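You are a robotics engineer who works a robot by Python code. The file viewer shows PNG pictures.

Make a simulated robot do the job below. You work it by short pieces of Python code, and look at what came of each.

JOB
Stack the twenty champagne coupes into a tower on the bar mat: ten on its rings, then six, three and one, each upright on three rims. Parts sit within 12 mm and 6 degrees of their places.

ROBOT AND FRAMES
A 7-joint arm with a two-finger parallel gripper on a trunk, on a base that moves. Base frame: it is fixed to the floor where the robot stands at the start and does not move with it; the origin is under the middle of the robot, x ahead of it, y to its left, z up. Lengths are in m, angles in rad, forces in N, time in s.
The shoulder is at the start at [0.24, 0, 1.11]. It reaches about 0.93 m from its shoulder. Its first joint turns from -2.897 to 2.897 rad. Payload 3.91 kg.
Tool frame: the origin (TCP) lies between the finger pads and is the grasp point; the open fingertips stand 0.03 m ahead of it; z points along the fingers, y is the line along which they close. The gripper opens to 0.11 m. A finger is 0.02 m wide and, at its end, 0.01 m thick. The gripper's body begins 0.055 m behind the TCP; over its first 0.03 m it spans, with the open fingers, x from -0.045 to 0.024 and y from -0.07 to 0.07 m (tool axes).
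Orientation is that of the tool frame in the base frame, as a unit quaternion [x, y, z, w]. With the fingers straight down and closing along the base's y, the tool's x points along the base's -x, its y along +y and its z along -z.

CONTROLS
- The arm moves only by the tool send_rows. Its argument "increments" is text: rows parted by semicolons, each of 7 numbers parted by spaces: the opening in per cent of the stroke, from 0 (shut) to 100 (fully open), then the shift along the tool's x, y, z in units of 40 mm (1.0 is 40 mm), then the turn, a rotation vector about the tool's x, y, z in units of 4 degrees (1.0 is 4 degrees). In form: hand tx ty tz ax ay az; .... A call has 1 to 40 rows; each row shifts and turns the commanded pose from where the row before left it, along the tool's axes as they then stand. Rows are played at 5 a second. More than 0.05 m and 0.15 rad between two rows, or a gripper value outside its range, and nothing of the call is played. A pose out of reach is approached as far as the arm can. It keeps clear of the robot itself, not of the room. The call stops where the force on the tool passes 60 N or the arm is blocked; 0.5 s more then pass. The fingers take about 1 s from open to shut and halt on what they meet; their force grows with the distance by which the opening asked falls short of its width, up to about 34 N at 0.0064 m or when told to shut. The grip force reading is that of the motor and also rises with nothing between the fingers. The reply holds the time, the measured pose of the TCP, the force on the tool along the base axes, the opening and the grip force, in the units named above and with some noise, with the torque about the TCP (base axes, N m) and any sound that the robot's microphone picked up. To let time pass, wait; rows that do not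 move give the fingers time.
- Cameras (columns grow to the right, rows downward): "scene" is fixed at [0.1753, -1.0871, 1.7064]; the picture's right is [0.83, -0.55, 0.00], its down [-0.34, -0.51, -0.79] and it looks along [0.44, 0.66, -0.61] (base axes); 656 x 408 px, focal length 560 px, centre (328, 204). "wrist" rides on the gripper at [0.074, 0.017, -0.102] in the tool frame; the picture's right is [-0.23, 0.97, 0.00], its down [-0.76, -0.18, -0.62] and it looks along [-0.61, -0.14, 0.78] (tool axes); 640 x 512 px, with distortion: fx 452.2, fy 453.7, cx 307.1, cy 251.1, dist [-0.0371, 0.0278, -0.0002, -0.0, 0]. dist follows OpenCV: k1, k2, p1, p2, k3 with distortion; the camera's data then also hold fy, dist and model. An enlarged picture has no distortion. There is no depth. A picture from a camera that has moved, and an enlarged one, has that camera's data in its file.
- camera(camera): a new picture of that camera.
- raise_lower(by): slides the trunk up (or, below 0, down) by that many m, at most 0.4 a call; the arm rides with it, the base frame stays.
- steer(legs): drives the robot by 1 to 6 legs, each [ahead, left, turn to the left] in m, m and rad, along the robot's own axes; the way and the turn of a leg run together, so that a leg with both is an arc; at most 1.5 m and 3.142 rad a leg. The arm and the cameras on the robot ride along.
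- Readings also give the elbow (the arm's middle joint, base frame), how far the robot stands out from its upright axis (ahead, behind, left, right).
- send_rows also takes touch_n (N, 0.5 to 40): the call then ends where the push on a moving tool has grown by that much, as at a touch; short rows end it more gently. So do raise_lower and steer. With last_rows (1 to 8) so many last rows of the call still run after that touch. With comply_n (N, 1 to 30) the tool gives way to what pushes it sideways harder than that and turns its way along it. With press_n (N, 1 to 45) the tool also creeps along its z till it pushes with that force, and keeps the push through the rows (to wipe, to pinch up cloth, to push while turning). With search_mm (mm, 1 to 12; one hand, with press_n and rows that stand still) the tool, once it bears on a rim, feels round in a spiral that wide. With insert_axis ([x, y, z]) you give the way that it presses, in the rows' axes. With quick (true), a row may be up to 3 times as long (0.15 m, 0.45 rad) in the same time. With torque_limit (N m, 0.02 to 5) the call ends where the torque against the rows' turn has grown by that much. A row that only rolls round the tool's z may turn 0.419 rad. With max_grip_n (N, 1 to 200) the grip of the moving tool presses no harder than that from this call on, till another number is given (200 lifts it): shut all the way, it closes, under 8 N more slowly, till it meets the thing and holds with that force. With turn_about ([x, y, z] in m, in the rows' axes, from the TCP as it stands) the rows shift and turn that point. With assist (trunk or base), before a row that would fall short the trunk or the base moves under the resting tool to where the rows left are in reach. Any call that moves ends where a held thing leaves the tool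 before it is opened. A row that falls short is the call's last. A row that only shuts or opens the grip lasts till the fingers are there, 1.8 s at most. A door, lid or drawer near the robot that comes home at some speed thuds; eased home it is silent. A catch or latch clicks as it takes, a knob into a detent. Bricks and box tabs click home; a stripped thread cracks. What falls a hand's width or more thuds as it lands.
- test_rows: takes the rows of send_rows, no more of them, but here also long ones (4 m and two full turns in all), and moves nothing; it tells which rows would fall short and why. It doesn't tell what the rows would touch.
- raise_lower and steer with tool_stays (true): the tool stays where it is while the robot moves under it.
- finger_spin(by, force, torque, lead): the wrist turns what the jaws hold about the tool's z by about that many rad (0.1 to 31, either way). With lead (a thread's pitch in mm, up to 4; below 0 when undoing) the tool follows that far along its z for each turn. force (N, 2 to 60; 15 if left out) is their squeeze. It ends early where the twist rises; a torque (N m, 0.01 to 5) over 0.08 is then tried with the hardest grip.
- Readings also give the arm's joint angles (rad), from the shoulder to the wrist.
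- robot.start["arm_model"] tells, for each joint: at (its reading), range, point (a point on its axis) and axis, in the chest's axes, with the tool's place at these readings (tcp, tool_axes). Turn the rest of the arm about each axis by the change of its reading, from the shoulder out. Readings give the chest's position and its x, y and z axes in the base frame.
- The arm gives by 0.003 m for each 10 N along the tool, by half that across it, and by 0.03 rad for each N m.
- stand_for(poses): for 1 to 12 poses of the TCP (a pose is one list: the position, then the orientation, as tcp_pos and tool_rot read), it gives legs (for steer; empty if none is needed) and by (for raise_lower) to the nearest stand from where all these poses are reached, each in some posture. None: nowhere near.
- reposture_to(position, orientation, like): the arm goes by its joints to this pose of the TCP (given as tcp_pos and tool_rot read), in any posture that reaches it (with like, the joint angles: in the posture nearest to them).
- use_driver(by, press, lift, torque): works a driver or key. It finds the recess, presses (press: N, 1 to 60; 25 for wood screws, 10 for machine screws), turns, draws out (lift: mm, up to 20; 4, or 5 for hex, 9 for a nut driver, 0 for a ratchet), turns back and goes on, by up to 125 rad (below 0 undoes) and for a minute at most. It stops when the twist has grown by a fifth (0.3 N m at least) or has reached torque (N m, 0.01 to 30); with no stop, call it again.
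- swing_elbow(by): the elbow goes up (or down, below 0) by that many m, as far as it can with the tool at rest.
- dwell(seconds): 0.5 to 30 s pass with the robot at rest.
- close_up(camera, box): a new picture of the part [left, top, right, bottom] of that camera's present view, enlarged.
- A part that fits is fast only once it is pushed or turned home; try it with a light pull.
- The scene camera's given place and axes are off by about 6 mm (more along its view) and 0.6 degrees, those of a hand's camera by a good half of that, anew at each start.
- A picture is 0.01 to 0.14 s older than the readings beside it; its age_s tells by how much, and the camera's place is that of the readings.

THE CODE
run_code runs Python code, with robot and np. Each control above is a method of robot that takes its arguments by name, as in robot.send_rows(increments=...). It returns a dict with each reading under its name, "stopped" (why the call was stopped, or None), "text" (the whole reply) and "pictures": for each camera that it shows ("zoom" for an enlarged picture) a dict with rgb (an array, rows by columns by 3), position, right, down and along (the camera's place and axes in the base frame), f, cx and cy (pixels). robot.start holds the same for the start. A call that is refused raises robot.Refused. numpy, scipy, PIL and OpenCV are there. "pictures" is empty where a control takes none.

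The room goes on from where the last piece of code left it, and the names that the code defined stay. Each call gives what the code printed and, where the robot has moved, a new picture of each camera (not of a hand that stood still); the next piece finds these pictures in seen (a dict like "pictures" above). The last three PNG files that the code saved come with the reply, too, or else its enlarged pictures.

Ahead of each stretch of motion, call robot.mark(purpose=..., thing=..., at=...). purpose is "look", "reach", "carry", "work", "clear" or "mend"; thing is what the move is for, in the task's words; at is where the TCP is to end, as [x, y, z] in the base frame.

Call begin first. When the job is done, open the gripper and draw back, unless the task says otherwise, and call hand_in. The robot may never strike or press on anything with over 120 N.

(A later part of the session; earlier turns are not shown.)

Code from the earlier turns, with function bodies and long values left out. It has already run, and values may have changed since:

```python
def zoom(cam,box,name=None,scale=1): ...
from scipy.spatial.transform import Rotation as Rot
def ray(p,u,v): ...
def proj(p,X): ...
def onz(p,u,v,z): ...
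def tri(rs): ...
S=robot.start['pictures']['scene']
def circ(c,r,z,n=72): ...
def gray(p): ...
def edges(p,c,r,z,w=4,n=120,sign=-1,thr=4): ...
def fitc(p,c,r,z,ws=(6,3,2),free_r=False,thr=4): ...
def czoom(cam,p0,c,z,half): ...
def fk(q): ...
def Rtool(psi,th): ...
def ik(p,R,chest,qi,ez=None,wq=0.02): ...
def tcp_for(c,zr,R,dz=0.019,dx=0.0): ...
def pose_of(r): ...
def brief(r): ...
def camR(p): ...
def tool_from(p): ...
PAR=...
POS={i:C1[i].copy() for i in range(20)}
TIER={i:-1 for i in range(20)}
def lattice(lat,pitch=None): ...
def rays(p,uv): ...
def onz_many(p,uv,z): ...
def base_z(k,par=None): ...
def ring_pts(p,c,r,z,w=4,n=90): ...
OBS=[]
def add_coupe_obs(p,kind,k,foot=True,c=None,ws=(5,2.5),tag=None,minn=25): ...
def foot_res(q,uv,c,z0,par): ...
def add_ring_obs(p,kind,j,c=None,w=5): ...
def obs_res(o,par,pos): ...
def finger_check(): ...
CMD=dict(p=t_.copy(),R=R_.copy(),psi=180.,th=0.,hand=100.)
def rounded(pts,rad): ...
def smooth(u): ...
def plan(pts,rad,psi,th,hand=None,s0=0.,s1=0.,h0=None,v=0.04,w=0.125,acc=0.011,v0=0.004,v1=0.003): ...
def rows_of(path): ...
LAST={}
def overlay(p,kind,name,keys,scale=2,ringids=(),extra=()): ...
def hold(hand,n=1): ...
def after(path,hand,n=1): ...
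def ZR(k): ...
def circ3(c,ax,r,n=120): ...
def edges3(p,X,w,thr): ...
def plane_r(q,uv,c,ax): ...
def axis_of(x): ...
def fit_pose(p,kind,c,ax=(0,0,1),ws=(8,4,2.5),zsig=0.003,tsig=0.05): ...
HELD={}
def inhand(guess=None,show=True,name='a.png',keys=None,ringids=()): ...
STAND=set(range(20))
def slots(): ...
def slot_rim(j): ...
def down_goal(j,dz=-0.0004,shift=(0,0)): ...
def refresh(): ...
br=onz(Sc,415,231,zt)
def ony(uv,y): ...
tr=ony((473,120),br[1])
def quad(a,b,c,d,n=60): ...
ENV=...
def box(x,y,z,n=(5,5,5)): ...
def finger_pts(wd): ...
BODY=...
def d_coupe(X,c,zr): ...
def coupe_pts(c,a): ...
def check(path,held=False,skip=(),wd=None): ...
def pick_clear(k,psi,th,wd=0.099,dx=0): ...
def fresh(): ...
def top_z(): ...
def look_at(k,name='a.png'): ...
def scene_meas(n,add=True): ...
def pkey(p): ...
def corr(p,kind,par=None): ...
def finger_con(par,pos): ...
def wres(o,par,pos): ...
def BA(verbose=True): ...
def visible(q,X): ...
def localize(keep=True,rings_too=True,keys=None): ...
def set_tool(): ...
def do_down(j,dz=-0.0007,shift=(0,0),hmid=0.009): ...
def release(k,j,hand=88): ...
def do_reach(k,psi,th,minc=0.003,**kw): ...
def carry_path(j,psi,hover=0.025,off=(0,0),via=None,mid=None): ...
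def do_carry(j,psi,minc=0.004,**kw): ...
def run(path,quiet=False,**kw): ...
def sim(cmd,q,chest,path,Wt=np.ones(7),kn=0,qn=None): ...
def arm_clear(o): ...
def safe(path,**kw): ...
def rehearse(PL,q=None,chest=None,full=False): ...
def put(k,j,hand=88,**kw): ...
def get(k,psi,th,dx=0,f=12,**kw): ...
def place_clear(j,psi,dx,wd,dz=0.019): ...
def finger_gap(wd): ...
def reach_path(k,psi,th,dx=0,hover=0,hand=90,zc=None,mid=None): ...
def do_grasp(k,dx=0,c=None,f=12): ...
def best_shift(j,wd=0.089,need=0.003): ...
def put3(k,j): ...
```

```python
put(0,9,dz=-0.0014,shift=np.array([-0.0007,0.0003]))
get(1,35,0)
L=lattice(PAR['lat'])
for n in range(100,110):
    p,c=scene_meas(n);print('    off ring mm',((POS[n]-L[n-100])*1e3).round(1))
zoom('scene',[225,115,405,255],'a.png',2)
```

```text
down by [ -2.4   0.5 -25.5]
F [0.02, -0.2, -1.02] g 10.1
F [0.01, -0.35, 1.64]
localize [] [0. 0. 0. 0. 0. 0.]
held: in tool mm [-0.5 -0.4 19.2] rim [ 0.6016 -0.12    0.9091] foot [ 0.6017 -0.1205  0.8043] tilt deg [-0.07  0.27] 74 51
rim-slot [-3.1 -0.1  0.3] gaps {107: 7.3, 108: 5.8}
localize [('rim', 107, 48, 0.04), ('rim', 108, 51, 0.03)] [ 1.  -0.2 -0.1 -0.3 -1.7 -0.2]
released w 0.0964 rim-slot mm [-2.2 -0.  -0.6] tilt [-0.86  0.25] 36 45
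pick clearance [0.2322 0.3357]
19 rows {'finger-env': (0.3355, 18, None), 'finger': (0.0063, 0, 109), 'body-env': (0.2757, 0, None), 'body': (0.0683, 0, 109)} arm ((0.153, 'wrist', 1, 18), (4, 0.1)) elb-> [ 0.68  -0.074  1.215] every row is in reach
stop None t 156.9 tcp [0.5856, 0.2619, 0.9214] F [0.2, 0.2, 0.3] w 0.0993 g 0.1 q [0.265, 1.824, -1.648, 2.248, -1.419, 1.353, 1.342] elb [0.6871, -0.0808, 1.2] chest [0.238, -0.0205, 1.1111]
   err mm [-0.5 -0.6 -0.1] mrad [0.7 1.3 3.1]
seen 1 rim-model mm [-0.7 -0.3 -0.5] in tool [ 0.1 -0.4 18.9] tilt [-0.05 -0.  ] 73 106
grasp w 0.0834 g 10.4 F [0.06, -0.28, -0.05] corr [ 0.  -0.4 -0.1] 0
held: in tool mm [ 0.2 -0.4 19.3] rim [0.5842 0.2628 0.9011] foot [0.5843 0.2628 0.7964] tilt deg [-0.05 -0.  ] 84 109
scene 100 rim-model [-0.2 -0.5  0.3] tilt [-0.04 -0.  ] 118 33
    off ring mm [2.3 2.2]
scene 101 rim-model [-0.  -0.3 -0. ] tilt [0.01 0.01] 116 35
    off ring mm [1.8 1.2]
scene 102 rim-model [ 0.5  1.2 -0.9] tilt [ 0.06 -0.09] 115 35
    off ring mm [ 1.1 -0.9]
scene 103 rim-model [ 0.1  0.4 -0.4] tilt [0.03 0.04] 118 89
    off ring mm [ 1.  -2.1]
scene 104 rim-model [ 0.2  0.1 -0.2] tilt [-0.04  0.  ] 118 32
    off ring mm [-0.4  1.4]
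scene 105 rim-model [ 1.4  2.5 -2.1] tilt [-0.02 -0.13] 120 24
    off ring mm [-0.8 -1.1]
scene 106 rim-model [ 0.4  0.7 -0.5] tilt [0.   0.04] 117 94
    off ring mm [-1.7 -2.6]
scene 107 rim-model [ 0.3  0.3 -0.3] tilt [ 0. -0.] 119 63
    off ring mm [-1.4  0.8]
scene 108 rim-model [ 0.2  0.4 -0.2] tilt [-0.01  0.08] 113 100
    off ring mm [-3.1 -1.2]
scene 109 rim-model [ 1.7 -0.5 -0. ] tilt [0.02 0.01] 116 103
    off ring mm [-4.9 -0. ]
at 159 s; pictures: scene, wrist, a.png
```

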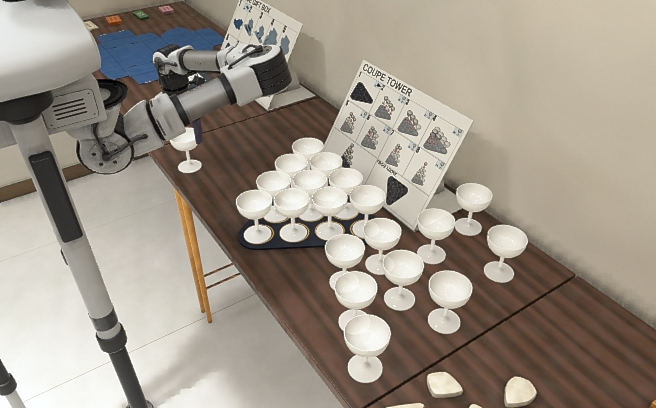

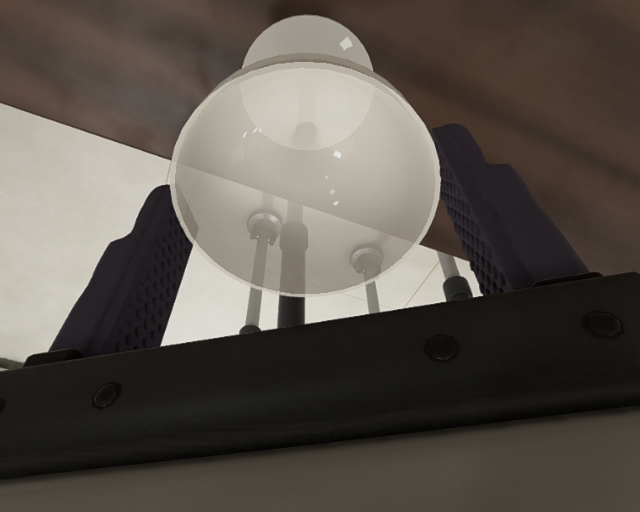

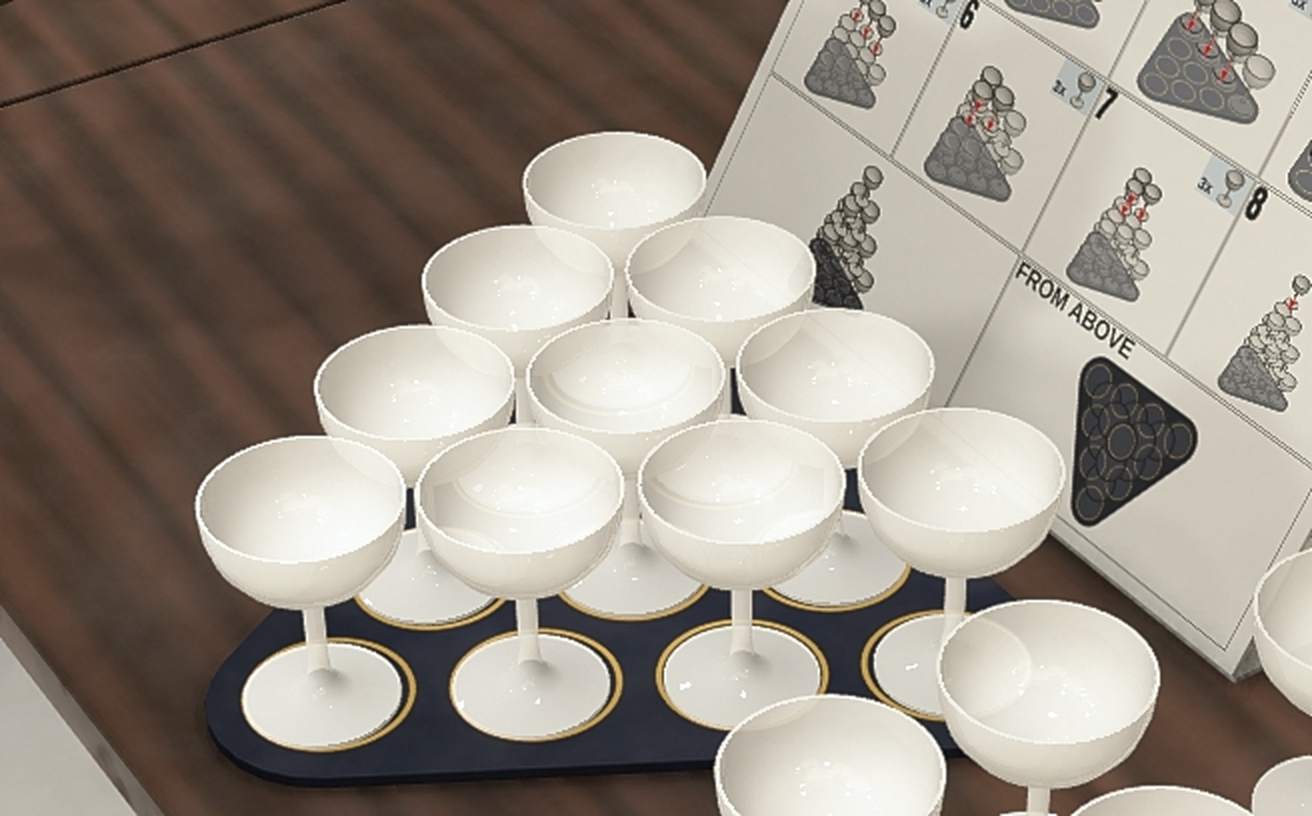

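```python
def add_scene(n):
    p=czoom('scene',corr(S,'s'),POS[n],ZR(n)-0.03,36)
    c,_,E,e=fitc(corr(p,'s'),POS[n],PAR['Rr'],ZR(n),ws=(5,3,2))
    print(n,((c-POS[n])*1e3).round(1),len(E),round(e*1e3,2),end=' | ')
    if len(E)>70 and e<0.0003: OBS.append(dict(p=p,kind='s',typ='rim',k=n,uv=E[:,:2],tag=None))
    return c
for n in range(100,110): add_scene(n)
print();BA();L=lattice(PAR['lat'])
print(np.array([(POS[n]-L[n-100])*1e3 for n in range(100,110)]).round(1).tolist())
print('pick clearance',[(k,ps,round(pick_clear(k,ps,th)[0],3)) for k,th in ((17,20),(16,20)) for ps in (-30,-45,-60)])
do_carry(10,20,hover=0.02)
```

```text
100 [-0.  -0.1] 118 0.08 | 101 [-0.1 -0.3] 119 0.08 | 102 [-0.2  0.1] 118 0.09 | 103 [-0.2 -0.1] 119 0.09 | 104 [ 0.1 -0.1] 119 0.1 | 105 [-0. -0.] 120 0.11 | 106 [-0.   0.1] 118 0.1 | 107 [ 0.1 -0.1] 119 0.07 | 108 [0.1 0. ] 116 0.1 | 109 [ 1.7 -0.5] 118 0.09 | 
cost 103.5 nobs 137 dw [ 1.4  0.1 -0.5 -0.  -4.8 -1.9] ds [ 1.   3.   7.9 -1.4 -6.5  1.1]
lat [ 0.8331 -0.1188  0.0058  0.087 ] [0.3 0.3 0.9 0.1] {'zt': 0.7972, 'H': 0.1048, 'Rr': 0.042, 'Rf': 0.033, 'tf': 0.0019, 'tm': 0.007, 'rr': 0.0351}
[[2.3, 2.3], [1.8, 1.1], [1.0, -0.7], [0.9, -2.0], [-0.2, 1.4], [-0.8, -1.0], [-1.7, -2.4], [-1.3, 0.8], [-3.0, -1.1], [-3.1, -0.5]]
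pick clearance [(17, -30, np.float64(0.063)), (17, -45, np.float64(0.051)), (17, -60, np.float64(0.042)), (16, -30, np.float64(0.027)), (16, -45, np.float64(0.041)), (16, -60, np.float64(0.053))]
20 rows {'finger-env': (0.1942, 19, None), 'body-env': (0.175, 19, None), 'held-env': (0.1426, 19, None), 'finger': (0.1141, 19, 100), 'body': (0.1991, 19, 100), 'held': (0.0468, 13, 104)} arm ((0.199, 'upper', 109, 0), (2, 0.2)) elb-> [ 0.566 -0.29   1.189] every row is in reach
stop None t 163.3 tcp [0.8097, -0.032, 1.0525] F [-0.1, -0.4, -1.5] w 0.0834 g 9.9 q [0.979, 1.808, -1.363, 1.836, -1.281, 1.705, 0.552] elb [0.5612, -0.2882, 1.201] chest [0.2407, -0.0206, 1.1104]
   err mm [-0.3 -0.7 -0.7] mrad [1.9 4.5 0.4]
localize [('rim', 100, 52, 0.05), ('rim', 101, 52, 0.09), ('rim', 102, 86, 0.1), ('rim', 104, 91, 0.07), ('rim', 105, 83, 0.11), ('rim', 106, 76, 0.11), ('rim', 107, 142, 0.08), ('rim', 108, 49, 0.15)] [ 0.1  0.1  0.5 -0.4  0.5  1.4]
held: in tool mm [ 0.4 -0.3 19.1] rim [ 0.8081 -0.0311  1.0339] foot [ 0.8075 -0.0311  0.9291] tilt deg [ 0.31 -0.01] 115 66
rim-slot [-0.2 -0.7 20.2]
at 163 s; pictures: scene, wrist, a.png
```

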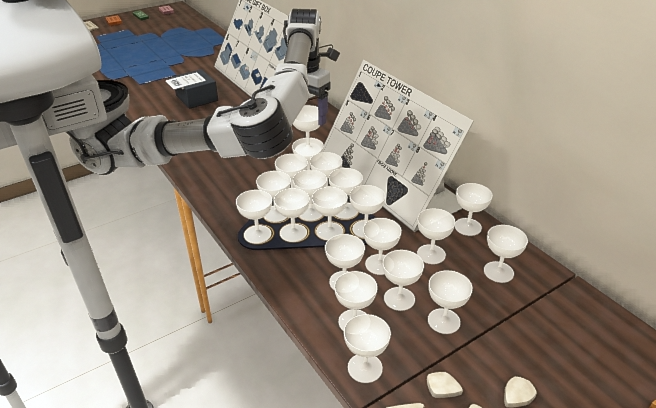

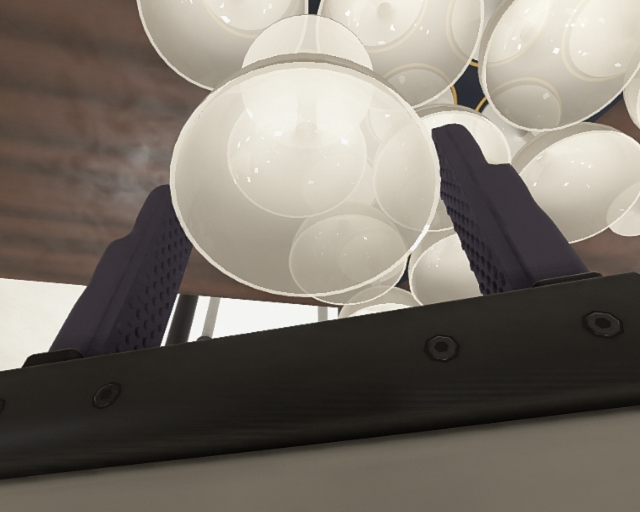

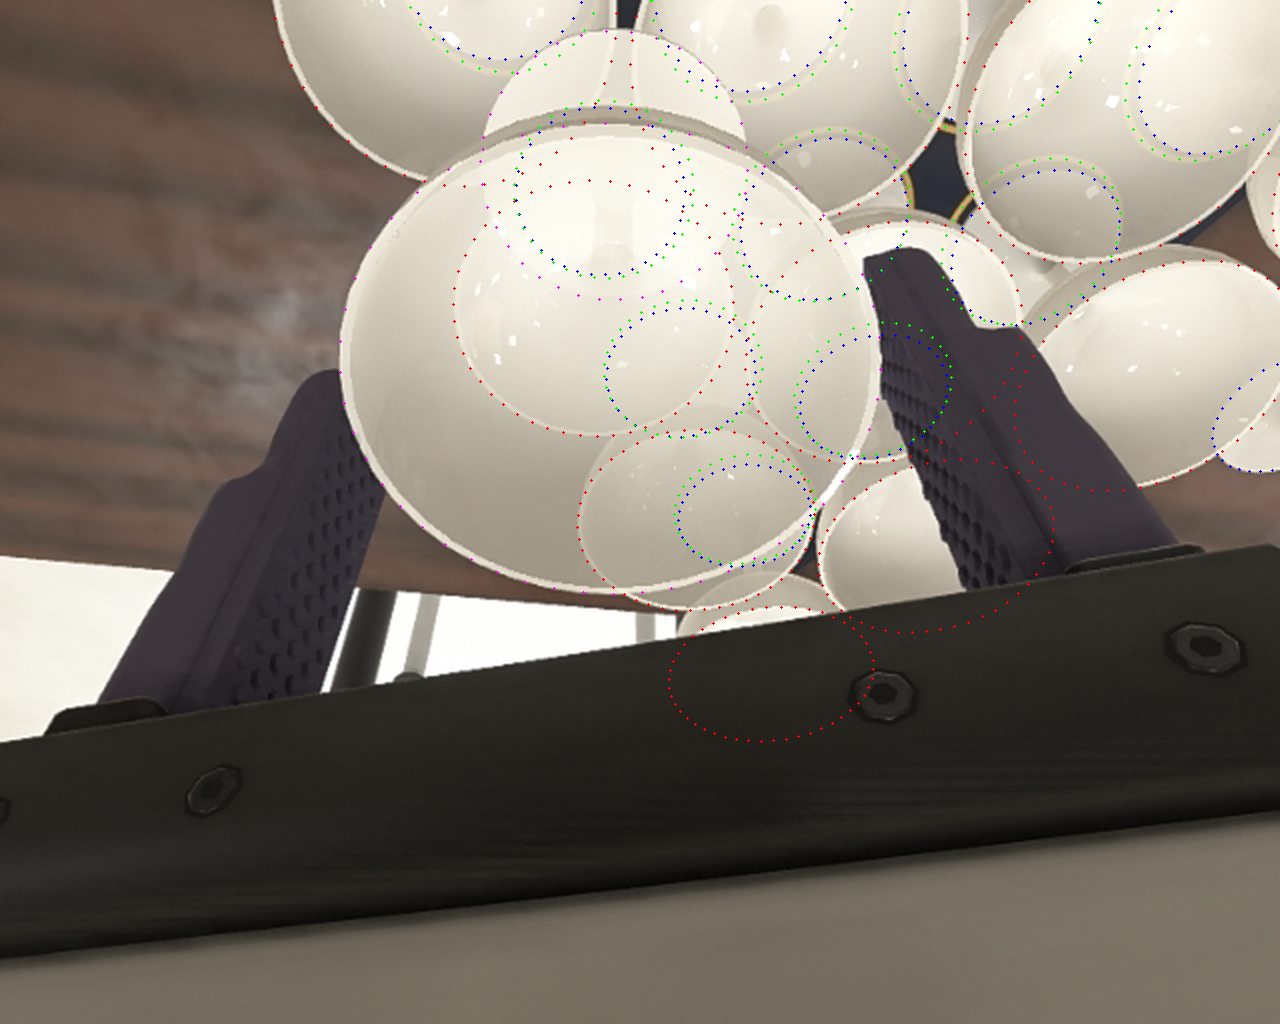

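```python
def do_down(j,dz=-0.0009,shift=(0,0),hmid=0.009):
    g=down_goal(j,dz,shift);print('down by',((g-CMD['p'])*1e3).round(1))
    robot.mark(purpose="carry",thing="champagne coupe",at=[float(x) for x in g])
    path=plan([g+[0,0,hmid],g],[0.006],CMD['psi'],CMD['th'],v=0.007,acc=0.0022,v0=0.003,v1=0.0005)
    r=run(after(path,0,3),quiet=True);print('F',r['mean force'],'g',r['grip_force'])
    for i in range(3):
        if r['mean force'][2]>-0.6: break
        r=run(after([dict(p=CMD['p']+[0,0,-0.0006],psi=CMD['psi'],th=CMD['th'],hand=0)],0,3),quiet=True);print('F',r['mean force'])
    fresh();localize(keep=False);inhand()
    print('rim-slot',((HELD['cw']-slot_rim(j))*1e3).round(1),'gaps',{k:round(float(np.linalg.norm(POS[k]-HELD['cw'][:2])-2*PAR['Rr'])*1e3,1) for k in STAND if TIER[k]==slots()[j][1] and np.linalg.norm(POS[k]-HELD['cw'][:2])<0.1})
    return r
r=do_down(10,dz=-0.0009,shift=np.array([0.0003,0.0005]))
```

```text
down by [  0.8   1.2 -21.1]
F [0.32, 0.45, 1.13] g 10.3
localize [('rim', 100, 47, 0.08), ('rim', 101, 52, 0.12), ('rim', 102, 80, 0.11), ('rim', 104, 89, 0.07), ('rim', 105, 65, 0.08), ('rim', 106, 56, 0.08), ('rim', 107, 96, 0.1), ('rim', 108, 34, 0.13)] [-0.2  1.3 -1.1  1.5  0.   0. ]
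held: in tool mm [ 0.4 -0.3 19.1] rim [ 0.8096 -0.0296  1.0144] foot [ 0.8093 -0.0296  0.9096] tilt deg [ 0.16 -0.04] 115 60
rim-slot [1.3 0.8 0.6] gaps {}
at 165 s; pictures: scene, wrist, a.png
```

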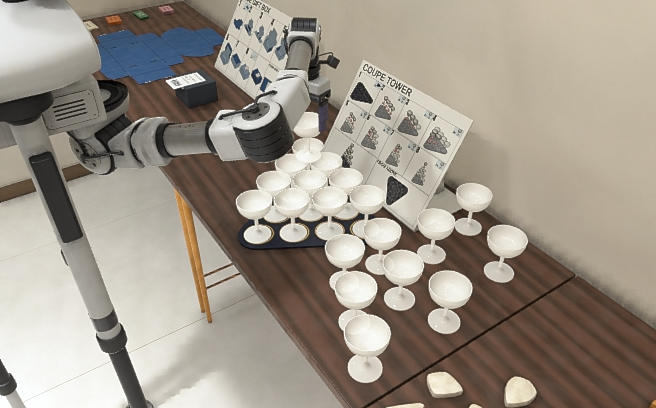

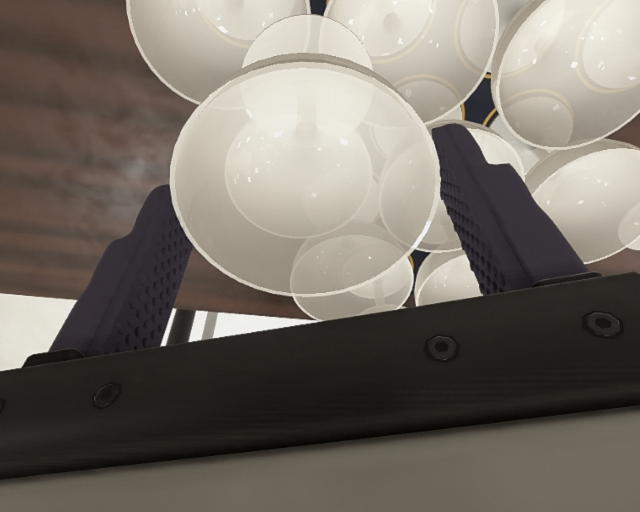

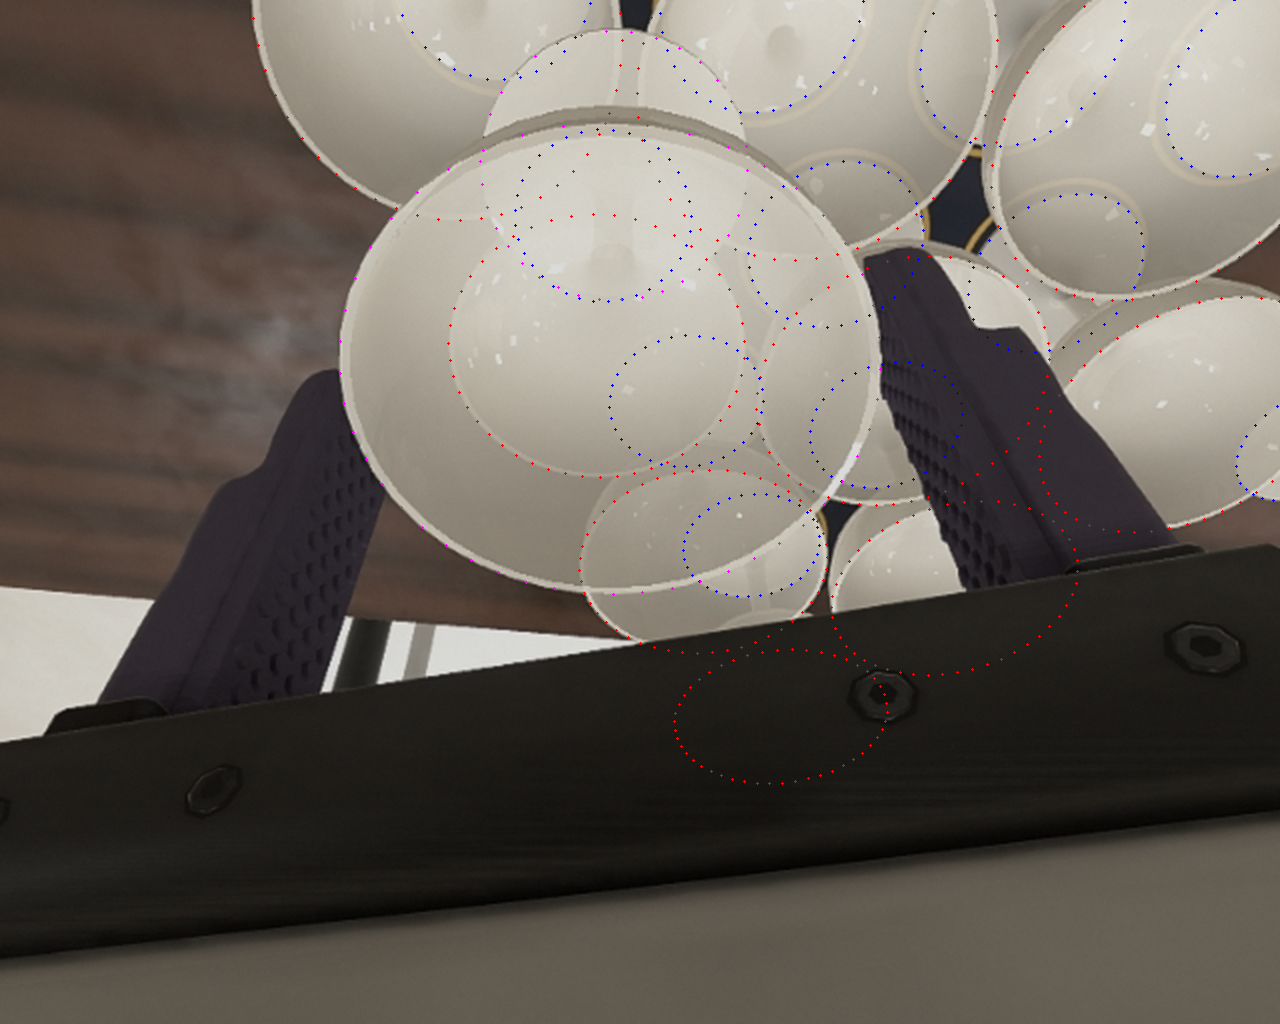

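```python
release(1,10)
def carry_path(j,psi,hover=0.02,off=(0,0),mid=None,up=0.05,r1=0.04,lift=0.045):
    th=CMD['th'];R=Rtool(psi,th);s=slot_rim(j);g=s-R@HELD['c']+[off[0],off[1],hover];p0=CMD['p']
    dzt=g[2]-hover-s[2];z1=s[2]+dzt+up
    z0=max(PAR['zt']+2*PAR['H']+dzt+lift,z1-0.015)
    pts=[np.r_[p0[:2],z0],np.r_[g[:2],z1],g];rad=[(z0-p0[2]-0.105,0.07),(r1,max(up-hover-0.004,0.005))]
    if mid is not None: pts.insert(1,np.array(mid) if len(mid)==3 else np.r_[mid,(z0+z1)/2]);rad.insert(1,(0.15,0.15))
    HELD['zsup']=s[2]-PAR['H']
    return plan(pts,rad,psi,th,s0=0.08,s1=0.04,v=0.038,acc=0.008,v0=0.003,v1=0.002),g-[off[0],off[1],hover]
PL=[dict(k=18,pp=-10,th=35,j=11,ps=-55,rk=dict(mid=(0.86,-0.40,1.08)),ck=dict(mid=(0.85,-0.40))),
    dict(k=17,pp=-45,th=20,j=12,ps=-52,rk=dict(mid=(0.86,-0.36,1.07))),
    dict(k=13,pp=-5,th=0,j=13,ps=0,ck=dict(mid=(0.68,-0.15))),dict(k=14,pp=30,th=0,j=14,ps=30.4,dx=0.0068,rk=dict(mid=(0.72,-0.32,1.085)),ck=dict(mid=(0.70,-0.28))),
    dict(k=12,pp=-10,th=0,j=15,ps=-3),dict(k=15,pp=-30,th=10,j=16,ps=-25),dict(k=16,pp=-50,th=20,j=17,ps=-52),dict(k=11,pp=-30,th=10,j=18,ps=-5),dict(k=19,pp=-35,th=45,j=19,ps=-20)]
rehearse(PL,full=True)
```

```text
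localize [('rim', 100, 48, 0.07), ('rim', 101, 53, 0.13), ('rim', 102, 80, 0.13), ('rim', 104, 95, 0.08), ('rim', 105, 62, 0.09), ('rim', 106, 37, 0.08), ('rim', 107, 101, 0.1), ('rim', 108, 46, 0.16)] [-0.2  1.2 -1.1  1.6  0.1 -0.1]
released w 0.0966 rim-slot mm [1.3 0.9 0.6] tilt [ 0.15 -0.02] 109 66
reach 18 25 ((0.079, 'wrist', 'env', 24), (6, 0.27)) elb [ 0.57 -0.29  1.08] q4 0.89 err 0.0 {'finger-env': (0.0013, None), 'finger': (0.0063, 110), 'body-env': (0.0021, None)}
   to 11 25 ((0.082, 'wrist', 'env', 0), (6, 0.19)) elb [ 0.53 -0.31  1.21] q4 2.14 err 0.0 {'finger-env': (0.0008, None), 'body-env': (0.002, None), 'held-env': (0.0197, None), 'held': (0.0089, 110)}
reach 17 20 ((0.123, 'wrist', 110, 0), (6, 0.19)) elb [ 0.5  -0.35  1.1 ] q4 1.31 err 0.0 {'finger': (0.0064, 111)}
   to 12 18 ((0.148, 'wrist', 103, 0), (6, 0.28)) elb [ 0.47 -0.35  1.19] q4 1.96 err 0.0 {'held': (0.008, 111)}
reach 13 17 ((0.12, 'wrist', 112, 16), (6, 0.23)) elb [ 0.33 -0.38  1.08] q4 1.84 err 0.0 {'finger': (0.0064, 112)}
   to 13 20 ((0.124, 'wrist', 112, 0), (6, 0.13)) elb [ 0.49 -0.34  1.19] q4 2.09 err 0.0 {'finger': (0.0189, 12), 'held': (0.008, 111)}
reach 14 20 ((0.094, 'wrist', 112, 19), (6, 0.1)) elb [ 0.43 -0.37  1.08] q4 1.55 err 0.0 {'finger': (0.0064, 113)}
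   to 14 19 ((0.098, 'wrist', 112, 0), (6, 0.1)) elb [ 0.44 -0.36  1.16] q4 2.04 err 0.0 {'finger': (0.0107, 112), 'held': (0.008, 111)}
reach 12 19 ((0.153, 'wrist', 12, 18), (6, 0.11)) elb [ 0.3  -0.38  1.08] q4 1.64 err 0.0 {'finger': (0.0027, 112)}
   to 15 21 ((0.171, 'wrist', 11, 0), (6, 0.09)) elb [ 0.4  -0.37  1.18] q4 2.29 err 0.0 {'finger': (0.0164, 11), 'held': (0.008, 113)}
reach 15 20 ((0.15, 'wrist', 15, 19), (6, 0.2)) elb [ 0.38 -0.38  1.09] q4 1.47 err 0.0 {'finger': (0.0064, 115)}
   to 16 24 ((0.175, 'wrist', 112, 0), (6, 0.16)) elb [ 0.5  -0.31  1.26] q4 1.89 err 0.0 {}
reach 16 23 ((0.143, 'wrist', 16, 22), (2, 0.17)) elb [ 0.42 -0.37  1.1 ] q4 1.16 err 0.0 {'finger': (0.0064, 116)}
   to 17 25 ((0.161, 'wrist', 116, 24), (2, 0.15)) elb [ 0.46 -0.32  1.27] q4 1.92 err 0.0 {'held': (0.008, 116)}
reach 11 22 ((0.147, 'wrist', 116, 0), (2, 0.15)) elb [ 0.25 -0.37  1.07] q4 1.49 err 0.0 {'finger': (0.0064, 117)}
   to 18 26 ((0.184, 'wrist', 116, 25), (6, 0.13)) elb [ 0.4  -0.34  1.26] q4 2.09 err 0.0 {'held': (0.008, 116)}
reach 19 23 ((0.114, 'fore', 112, 22), (2, 0.19)) elb [ 0.53 -0.33  1.08] q4 0.89 err 0.0 {'finger': (-0.0184, 117)}
   to 19 29 ((0.116, 'fore', 112, 0), (2, 0.07)) elb [ 0.37 -0.32  1.31] q4 2.17 err 0.0 {}
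at 166 s; pictures: scene, wrist
```

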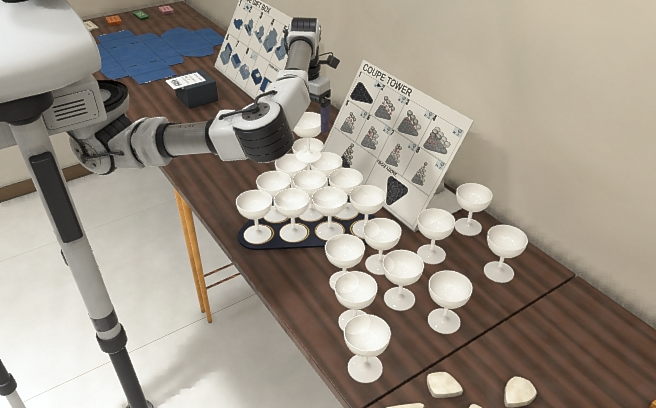

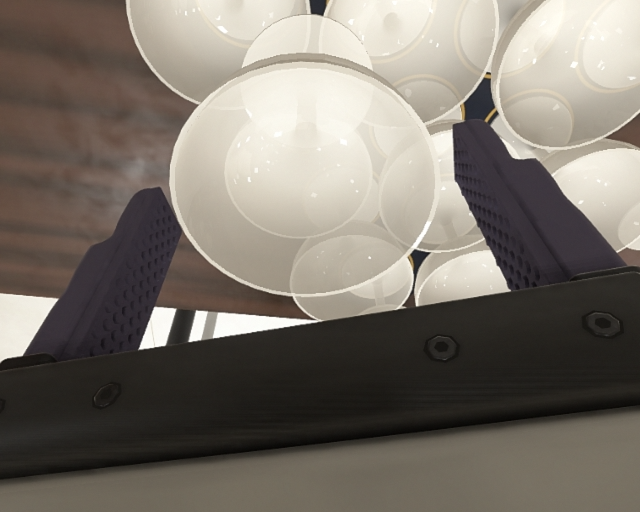

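```python
Sc=corr(S,'s');zt=PAR['zt']
pz=zoom('scene',[385,100,545,260],'a.png',2);qz=corr(pz,'s')
print(POS[18],POS[17],POS[19]);print(br,tr)
sh=np.array([0.339,-0.02,1.11])
for th in (30,40,50):
    out=[]
    for ps in (-60,-45,-30,0,15,30,45,60):
        R=Rtool(ps,th);p=tcp_for(POS[18],ZR(18),R);wr=p-R[:,2]*0.205
        X=np.r_[finger_pts(0.097),BODY]@R.T+p
        dn=min(d_coupe(X,POS[m],ZR(m)).min() for m in (17,19))
        out.append((ps,round(ENV.query(X)[0].min()*1e3),round(min(ENV.query(X+[0,0,h])[0].min() for h in np.arange(0,0.16,0.01))*1e3),round(dn*1e3),round(np.linalg.norm(wr-sh)*1e3)))
    print(th,out)
```

```text
[ 1.05721554 -0.37921943] [ 0.91381061 -0.40402169] [ 1.00141775 -0.53335562]
[ 0.94219507 -0.31815264  0.79720548] [ 1.0831938  -0.31815264  1.06541788]
30 [(-60, 2, 1, 38, 712), (-45, 3, 1, 42, 698), (-30, 3, 1, 42, 691), (0, 4, 1, 49, 705), (15, 4, 1, 46, 723), (30, 10, 3, 45, 747), (45, 15, 9, 42, 775), (60, 24, 19, 42, 804)]
40 [(-60, 1, 1, 37, 688), (-45, 1, 1, 28, 669), (-30, 2, 1, 28, 660), (0, 3, 2, 34, 678), (15, 5, 1, 33, 703), (30, 11, 4, 30, 735), (45, 16, 9, 28, 771), (60, 24, 19, 28, 808)]
50 [(-60, 1, 1, 32, 670), (-45, 1, 1, 13, 646), (-30, 2, 1, 13, 635), (0, 4, 2, 21, 657), (15, 6, 1, 21, 687), (30, 12, 3, 15, 726), (45, 16, 9, 13, 769), (60, 24, 19, 13, 814)]
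at 166 s; pictures: a.png
```

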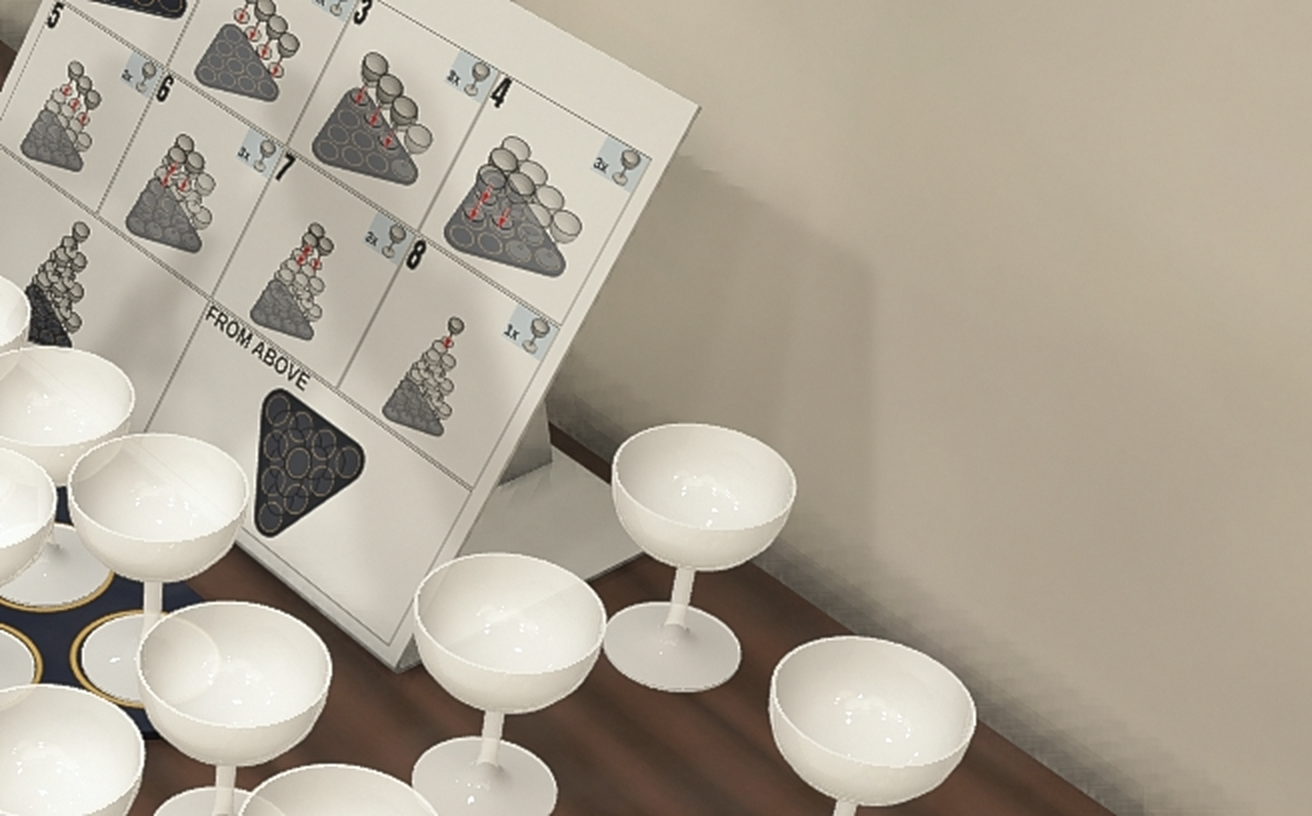

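```python
sh=np.array([0.385,-0.22,1.11])
for th in (20,30,40):
    out=[]
    for ps in (40,50,60,70,80):
        R=Rtool(ps,th);p=tcp_for(POS[18],ZR(18),R);wr=p-R[:,2]*0.205
        X=np.r_[finger_pts(0.097),BODY]@R.T+p
        dn=min(d_coupe(X,POS[m],ZR(m)).min() for m in (17,19))
        out.append((ps,round(ENV.query(X)[0].min()*1e3),round(min(ENV.query(X+[0,0,h])[0].min() for h in np.arange(0,0.16,0.01))*1e3),round(dn*1e3),round(np.linalg.norm(wr-sh)*1e3)))
    print(th,out)
q=np.array(LAST['r']['joint angles']);ch=np.array(LAST['r']['chest position']);mv=np.array([0.046,-0.2,0])
PL=[dict(k=18,pp=60,th=32,j=11,ps=55,rk=dict(mid=(0.98,-0.45,1.05),zc=1.09),ck=dict(mid=(0.9,-0.46))),
    dict(k=19,pp=20,th=30,j=12,ps=52),
    dict(k=13,pp=0,th=0,j=13,ps=0,ck=dict(mid=(0.68,-0.15))),dict(k=14,pp=30,th=0,j=14,ps=30.4,dx=0.0068,rk=dict(mid=(0.72,-0.32,1.085)),ck=dict(mid=(0.70,-0.28))),
    dict(k=12,pp=0,th=0,j=15,ps=3),dict(k=15,pp=5,th=10,j=16,ps=25),dict(k=17,pp=25,th=15,j=17,ps=52),dict(k=11,pp=0,th=0,j=18,ps=5),dict(k=16,pp=-10,th=25,j=19,ps=10)]
sv=CMD['p'].copy();o=sim(CMD,q,ch,[dict(CMD,p=sv+[0,0,0.05])]);CMD['p']=sv+mv+[0,0,0.05]
rehearse(PL,o[-1][0],ch+mv,full=True);CMD['p']=sv
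```

```text
20 [(40, 10, 7, 57, 648), (50, 12, 12, 54, 660), (60, 14, 5, 50, 673), (70, 6, 3, 43, 686), (80, 4, 4, 39, 699)]
30 [(40, 13, 7, 42, 631), (50, 17, 12, 42, 648), (60, 24, 19, 42, 668), (70, 18, 18, 41, 687), (80, 12, 12, 38, 706)]
40 [(40, 14, 7, 28, 617), (50, 18, 12, 28, 640), (60, 24, 19, 28, 665), (70, 21, 21, 30, 690), (80, 15, 15, 37, 715)]
reach 18 22 ((0.067, 'elbow', 12, 21), (6, 0.24)) elb [ 0.64 -0.47  1.05] q4 1.0 err 0.0 {'finger-env': (0.0186, None), 'finger': (0.0075, 18)}
   to 11 25 ((0.07, 'elbow', 12, 0), (4, 0.31)) elb [ 0.58 -0.53  1.13] q4 2.26 err 0.0 {'held-env': (0.0195, None), 'held': (0.0089, 110)}
reach 19 22 ((0.069, 'elbow', 11, 21), (4, 0.3)) elb [ 0.54 -0.54  1.05] q4 1.28 err 0.0 {'finger': (0.0064, 111)}
   to 12 21 ((0.073, 'elbow', 11, 0), (4, 0.34)) elb [ 0.52 -0.56  1.11] q4 2.23 err 0.0 {'held': (0.008, 111)}
reach 13 18 ((0.12, 'wrist', 112, 17), (4, 0.2)) elb [ 0.4  -0.58  1.14] q4 2.37 err 0.0 {'finger': (0.0064, 112)}
   to 13 20 ((0.124, 'wrist', 112, 0), (2, 0.03)) elb [ 0.62 -0.42  1.3 ] q4 2.16 err 0.0 {'held': (0.008, 111)}
reach 14 20 ((0.094, 'wrist', 112, 19), (2, 0.03)) elb [ 0.49 -0.57  1.13] q4 2.08 err 0.0 {'finger': (0.0064, 113)}
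   to 14 19 ((0.098, 'wrist', 112, 0), (2, 0.21)) elb [ 0.58 -0.5   1.25] q4 2.25 err 0.0 {'finger': (0.0107, 112), 'held': (0.008, 111)}
reach 12 19 ((0.153, 'wrist', 12, 18), (2, 0.21)) elb [ 0.3  -0.57  1.11] q4 2.3 err 0.0 {'finger': (0.0027, 112)}
   to 15 21 ((0.171, 'wrist', 11, 0), (2, 0.0)) elb [ 0.55 -0.46  1.32] q4 2.41 err 0.0 {'finger': (0.0193, 11), 'held': (0.008, 113)}
reach 15 20 ((0.15, 'wrist', 15, 19), (2, 0.0)) elb [ 0.38 -0.58  1.12] q4 2.09 err 0.0 {'finger': (0.0035, 16)}
   to 16 24 ((0.171, 'wrist', 16, 0), (2, 0.0)) elb [ 0.6  -0.42  1.32] q4 1.97 err 0.0 {'finger': (0.011, 16)}
reach 17 21 ((0.139, 'elbow', 11, 20), (2, 0.0)) elb [ 0.52 -0.56  1.12] q4 1.74 err 0.0 {'finger': (0.0001, 116)}
   to 17 22 ((0.142, 'elbow', 11, 0), (2, 0.18)) elb [ 0.55 -0.5   1.27] q4 2.04 err 0.0 {'finger': (0.0192, 116), 'held': (0.008, 116)}
reach 11 22 ((0.153, 'wrist', 117, 0), (2, 0.17)) elb [ 0.24 -0.55  1.1 ] q4 2.13 err 0.0 {'finger': (0.0064, 117)}
   to 18 26 ((0.178, 'wrist', 116, 25), (2, 0.0)) elb [ 0.57 -0.45  1.32] q4 2.1 err 0.0 {'held': (0.008, 116)}
reach 16 23 ((0.139, 'wrist', 16, 22), (2, 0.0)) elb [ 0.35 -0.58  1.06] q4 1.95 err 0.0 {'finger': (0.0064, 118)}
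   to 19 28 ((0.204, 'upper', 115, 27), (2, 0.0)) elb [ 0.55 -0.46  1.33] q4 2.01 err 0.0 {}
at 166 s; pictures: none, as the robot has not moved
```

```python
g=CMD['p']+[0,0,0.055]
robot.mark(purpose="clear",thing="champagne coupe",at=[float(x) for x in g])
path=plan([CMD['p']+[0,0,0.03],g],[0.01],CMD['psi'],0,v=0.025,acc=0.009,v0=0.002);run(path)
ch0=np.array(LAST['r']['chest position'])
robot.mark(purpose="reach",thing="champagne coupe",at=[float(x) for x in g+mv])
r=robot.steer(legs=[[0.046,-0.2,0]]);print(r['text']);LAST['r']=r
fresh();localize(keep=False)
print(LAST['t'],CMD['p']+np.array(r['chest position'])-ch0,Rot.from_matrix(LAST['R']@CMD['R'].T).as_rotvec())
overlay(LAST['w'],'w','a.png',STAND)
```

```text
stop None t 167.7 tcp [0.8091, -0.0302, 1.0874] F [-0.5, -0.5, 0.3] w 0.0966 g 0.1 q [0.967, 1.855, -1.318, 1.791, -1.232, 1.745, 0.539] elb [0.5611, -0.2824, 1.2208] chest [0.2407, -0.0206, 1.1104]
   err mm [-0.7  0.5  0.7] mrad [1.3 3.  0.7]
t: 170.0
tcp_pos: [0.8555, -0.2292, 1.0878]
tool_rot: [0.985, 0.175, -0.001, -0.001]
force: [0.0, 0.2, 0.1]
moment: [-0.03, -0.02, 0.0]
width: 0.0966
grip_force: 0.0
joint angles: [0.967, 1.855, -1.318, 1.789, -1.23, 1.745, 0.539]
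elbow: [0.6072, -0.4852, 1.2196]
trunk travel left (down, up): [-0.625, 0.058]
robot x, y, heading: [0.1466, -0.2166, 0.002]
stands out: [0.81, 0.34, 0.34, 0.34]
chest position: [0.2842, -0.2195, 1.1095]
chest axes: [[1.0, 0.0, 0.0001], [0.0, 1.0, -0.0001], [-0.0001, 0.0001, 1.0]]
localize [('rim', 13, 116, 0.14), ('rim', 14, 103, 0.09), ('rim', 15, 42, 0.14), ('rim', 17, 43, 0.09), ('rim', 101, 55, 0.07), ('rim', 102, 137, 0.08), ('rim', 103, 153, 0.07), ('rim', 104, 71, 0.11), ('rim', 105, 129, 0.11), ('rim', 106, 147, 0.12), ('rim', 107, 79, 0.1), ('rim', 108, 110, 0.14), ('rim', 109, 49, 0.16)] [ 0.   0.4 -0.1 -0.2 -0.6 -0.4]
[ 0.85463648 -0.22941557  1.08729553] [ 0.85252429 -0.22861308  1.08612004] [0.00227228 0.00272486 0.00063309]
at 170 s; pictures: scene, wrist, a.png
```

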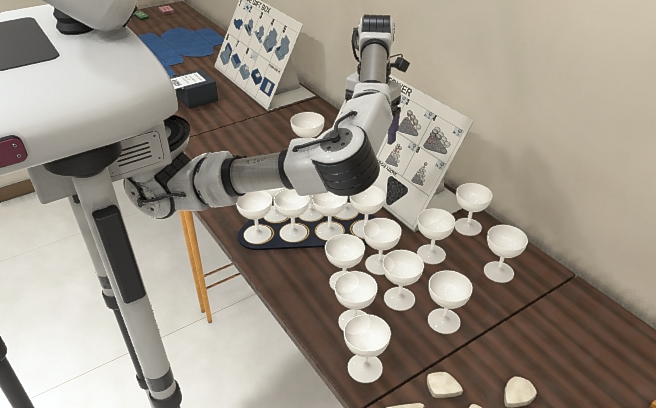

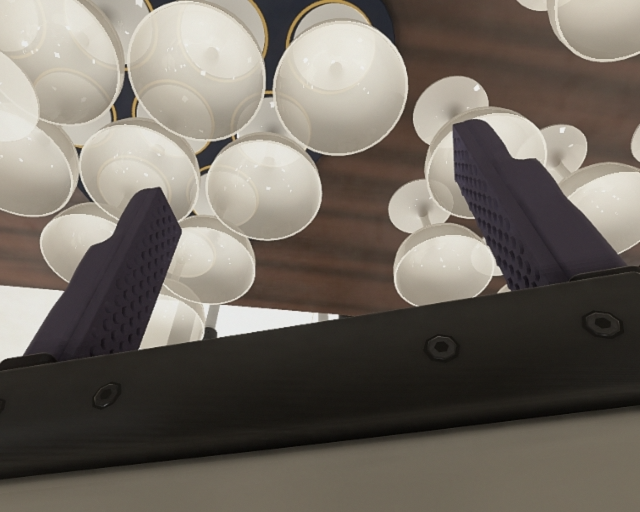

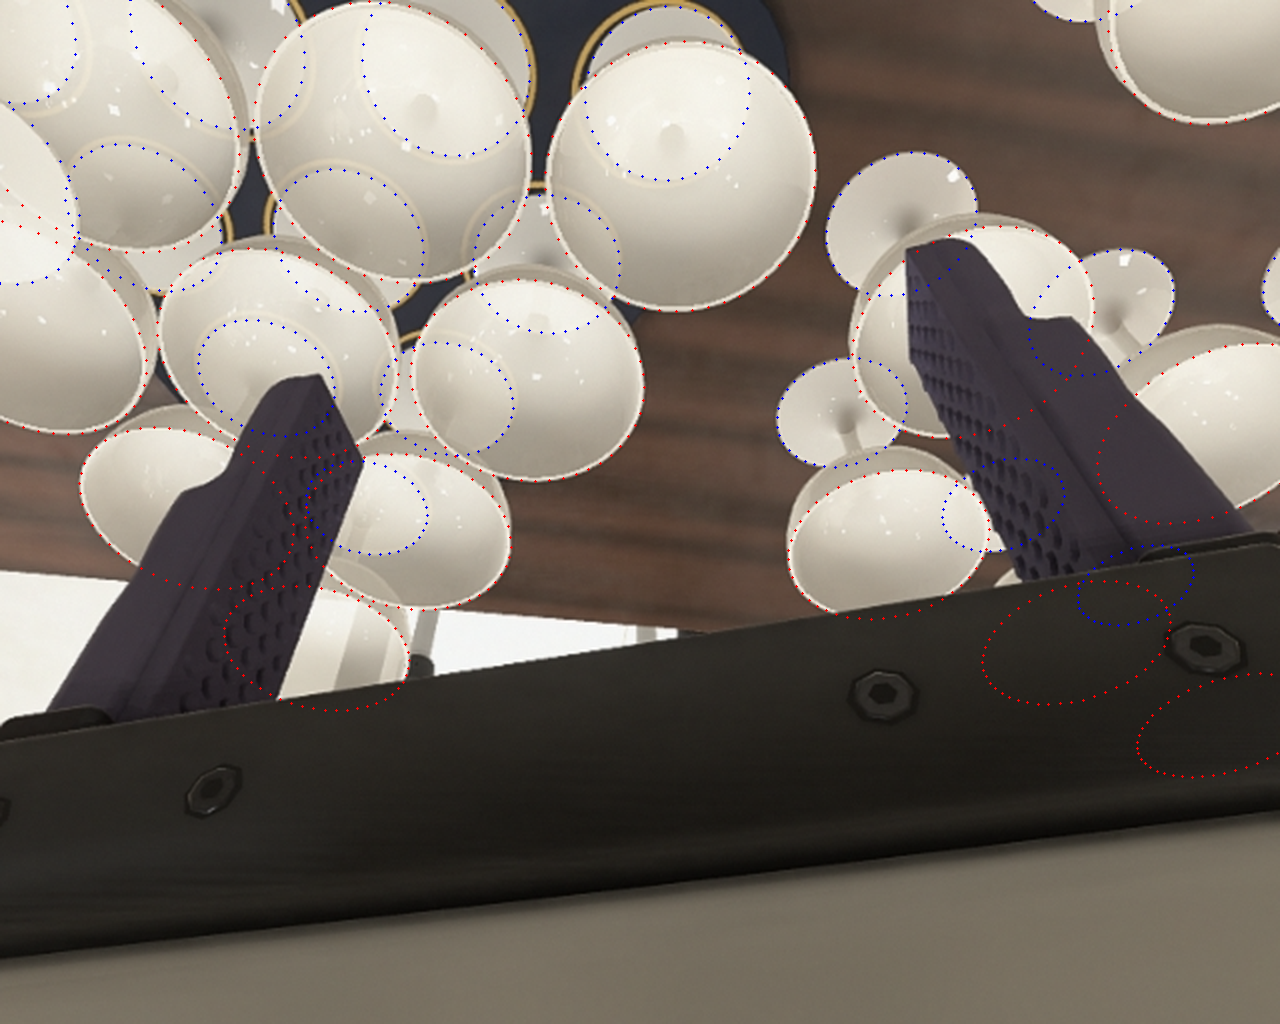

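```python
CMD['p']=LAST['t'].copy()
R=Rtool(60,32);g18=tcp_for(POS[18],ZR(18),R,dz=0.0185);hd=np.array([0.5,0.866,0])
hv=g18+[0,0,0.05]-hd*0.03
path=plan([np.array([0.93,-0.44,1.06]),hv+[-0.015,-0.025,0.035],hv],[(0.15,0.06),(0.05,0.04)],60,32,hand=89,s0=0.0,s1=0.06,h0=0.5,v=0.04,acc=0.009)
c=safe(path)
assert min(v[0] for v in c.values())>0.02
robot.mark(purpose="reach",thing="champagne coupe",at=[float(x) for x in g18])
run(path);fresh();look_at(18)
overlay(LAST['w'],'w','a.png',STAND,extra=[np.linspace(br+(tr-br)*0.0,br+(tr-br)*0.6,30)])
```

```text
17 rows {'finger-env': (0.0395, 16, None), 'finger': (0.0385, 16, 18), 'body-env': (0.0422, 16, None), 'body': (0.0885, 16, 17)} arm ((0.087, 'wrist', 'env', 16), (6, 0.27)) elb-> [ 0.628 -0.485  1.077] every row is in reach
stop None t 173.7 tcp [1.0381, -0.4134, 0.9665] F [-0.2, -0.7, -0.1] w 0.0966 g 0.0 q [0.918, 1.454, -1.25, 0.995, -1.374, 1.471, -0.993] elb [0.6313, -0.4838, 1.0778] chest [0.2844, -0.22, 1.1095]
   err mm [ 1.   1.1 -0.3] mrad [5.  4.6 1.4]
seen 18 rim-model mm [1.1 2.2 0.9] in tool [ 0.3  0.1 76.3] tilt [-0.07 -0.07] 120 98
at 174 s; pictures: scene, wrist, a.png
```

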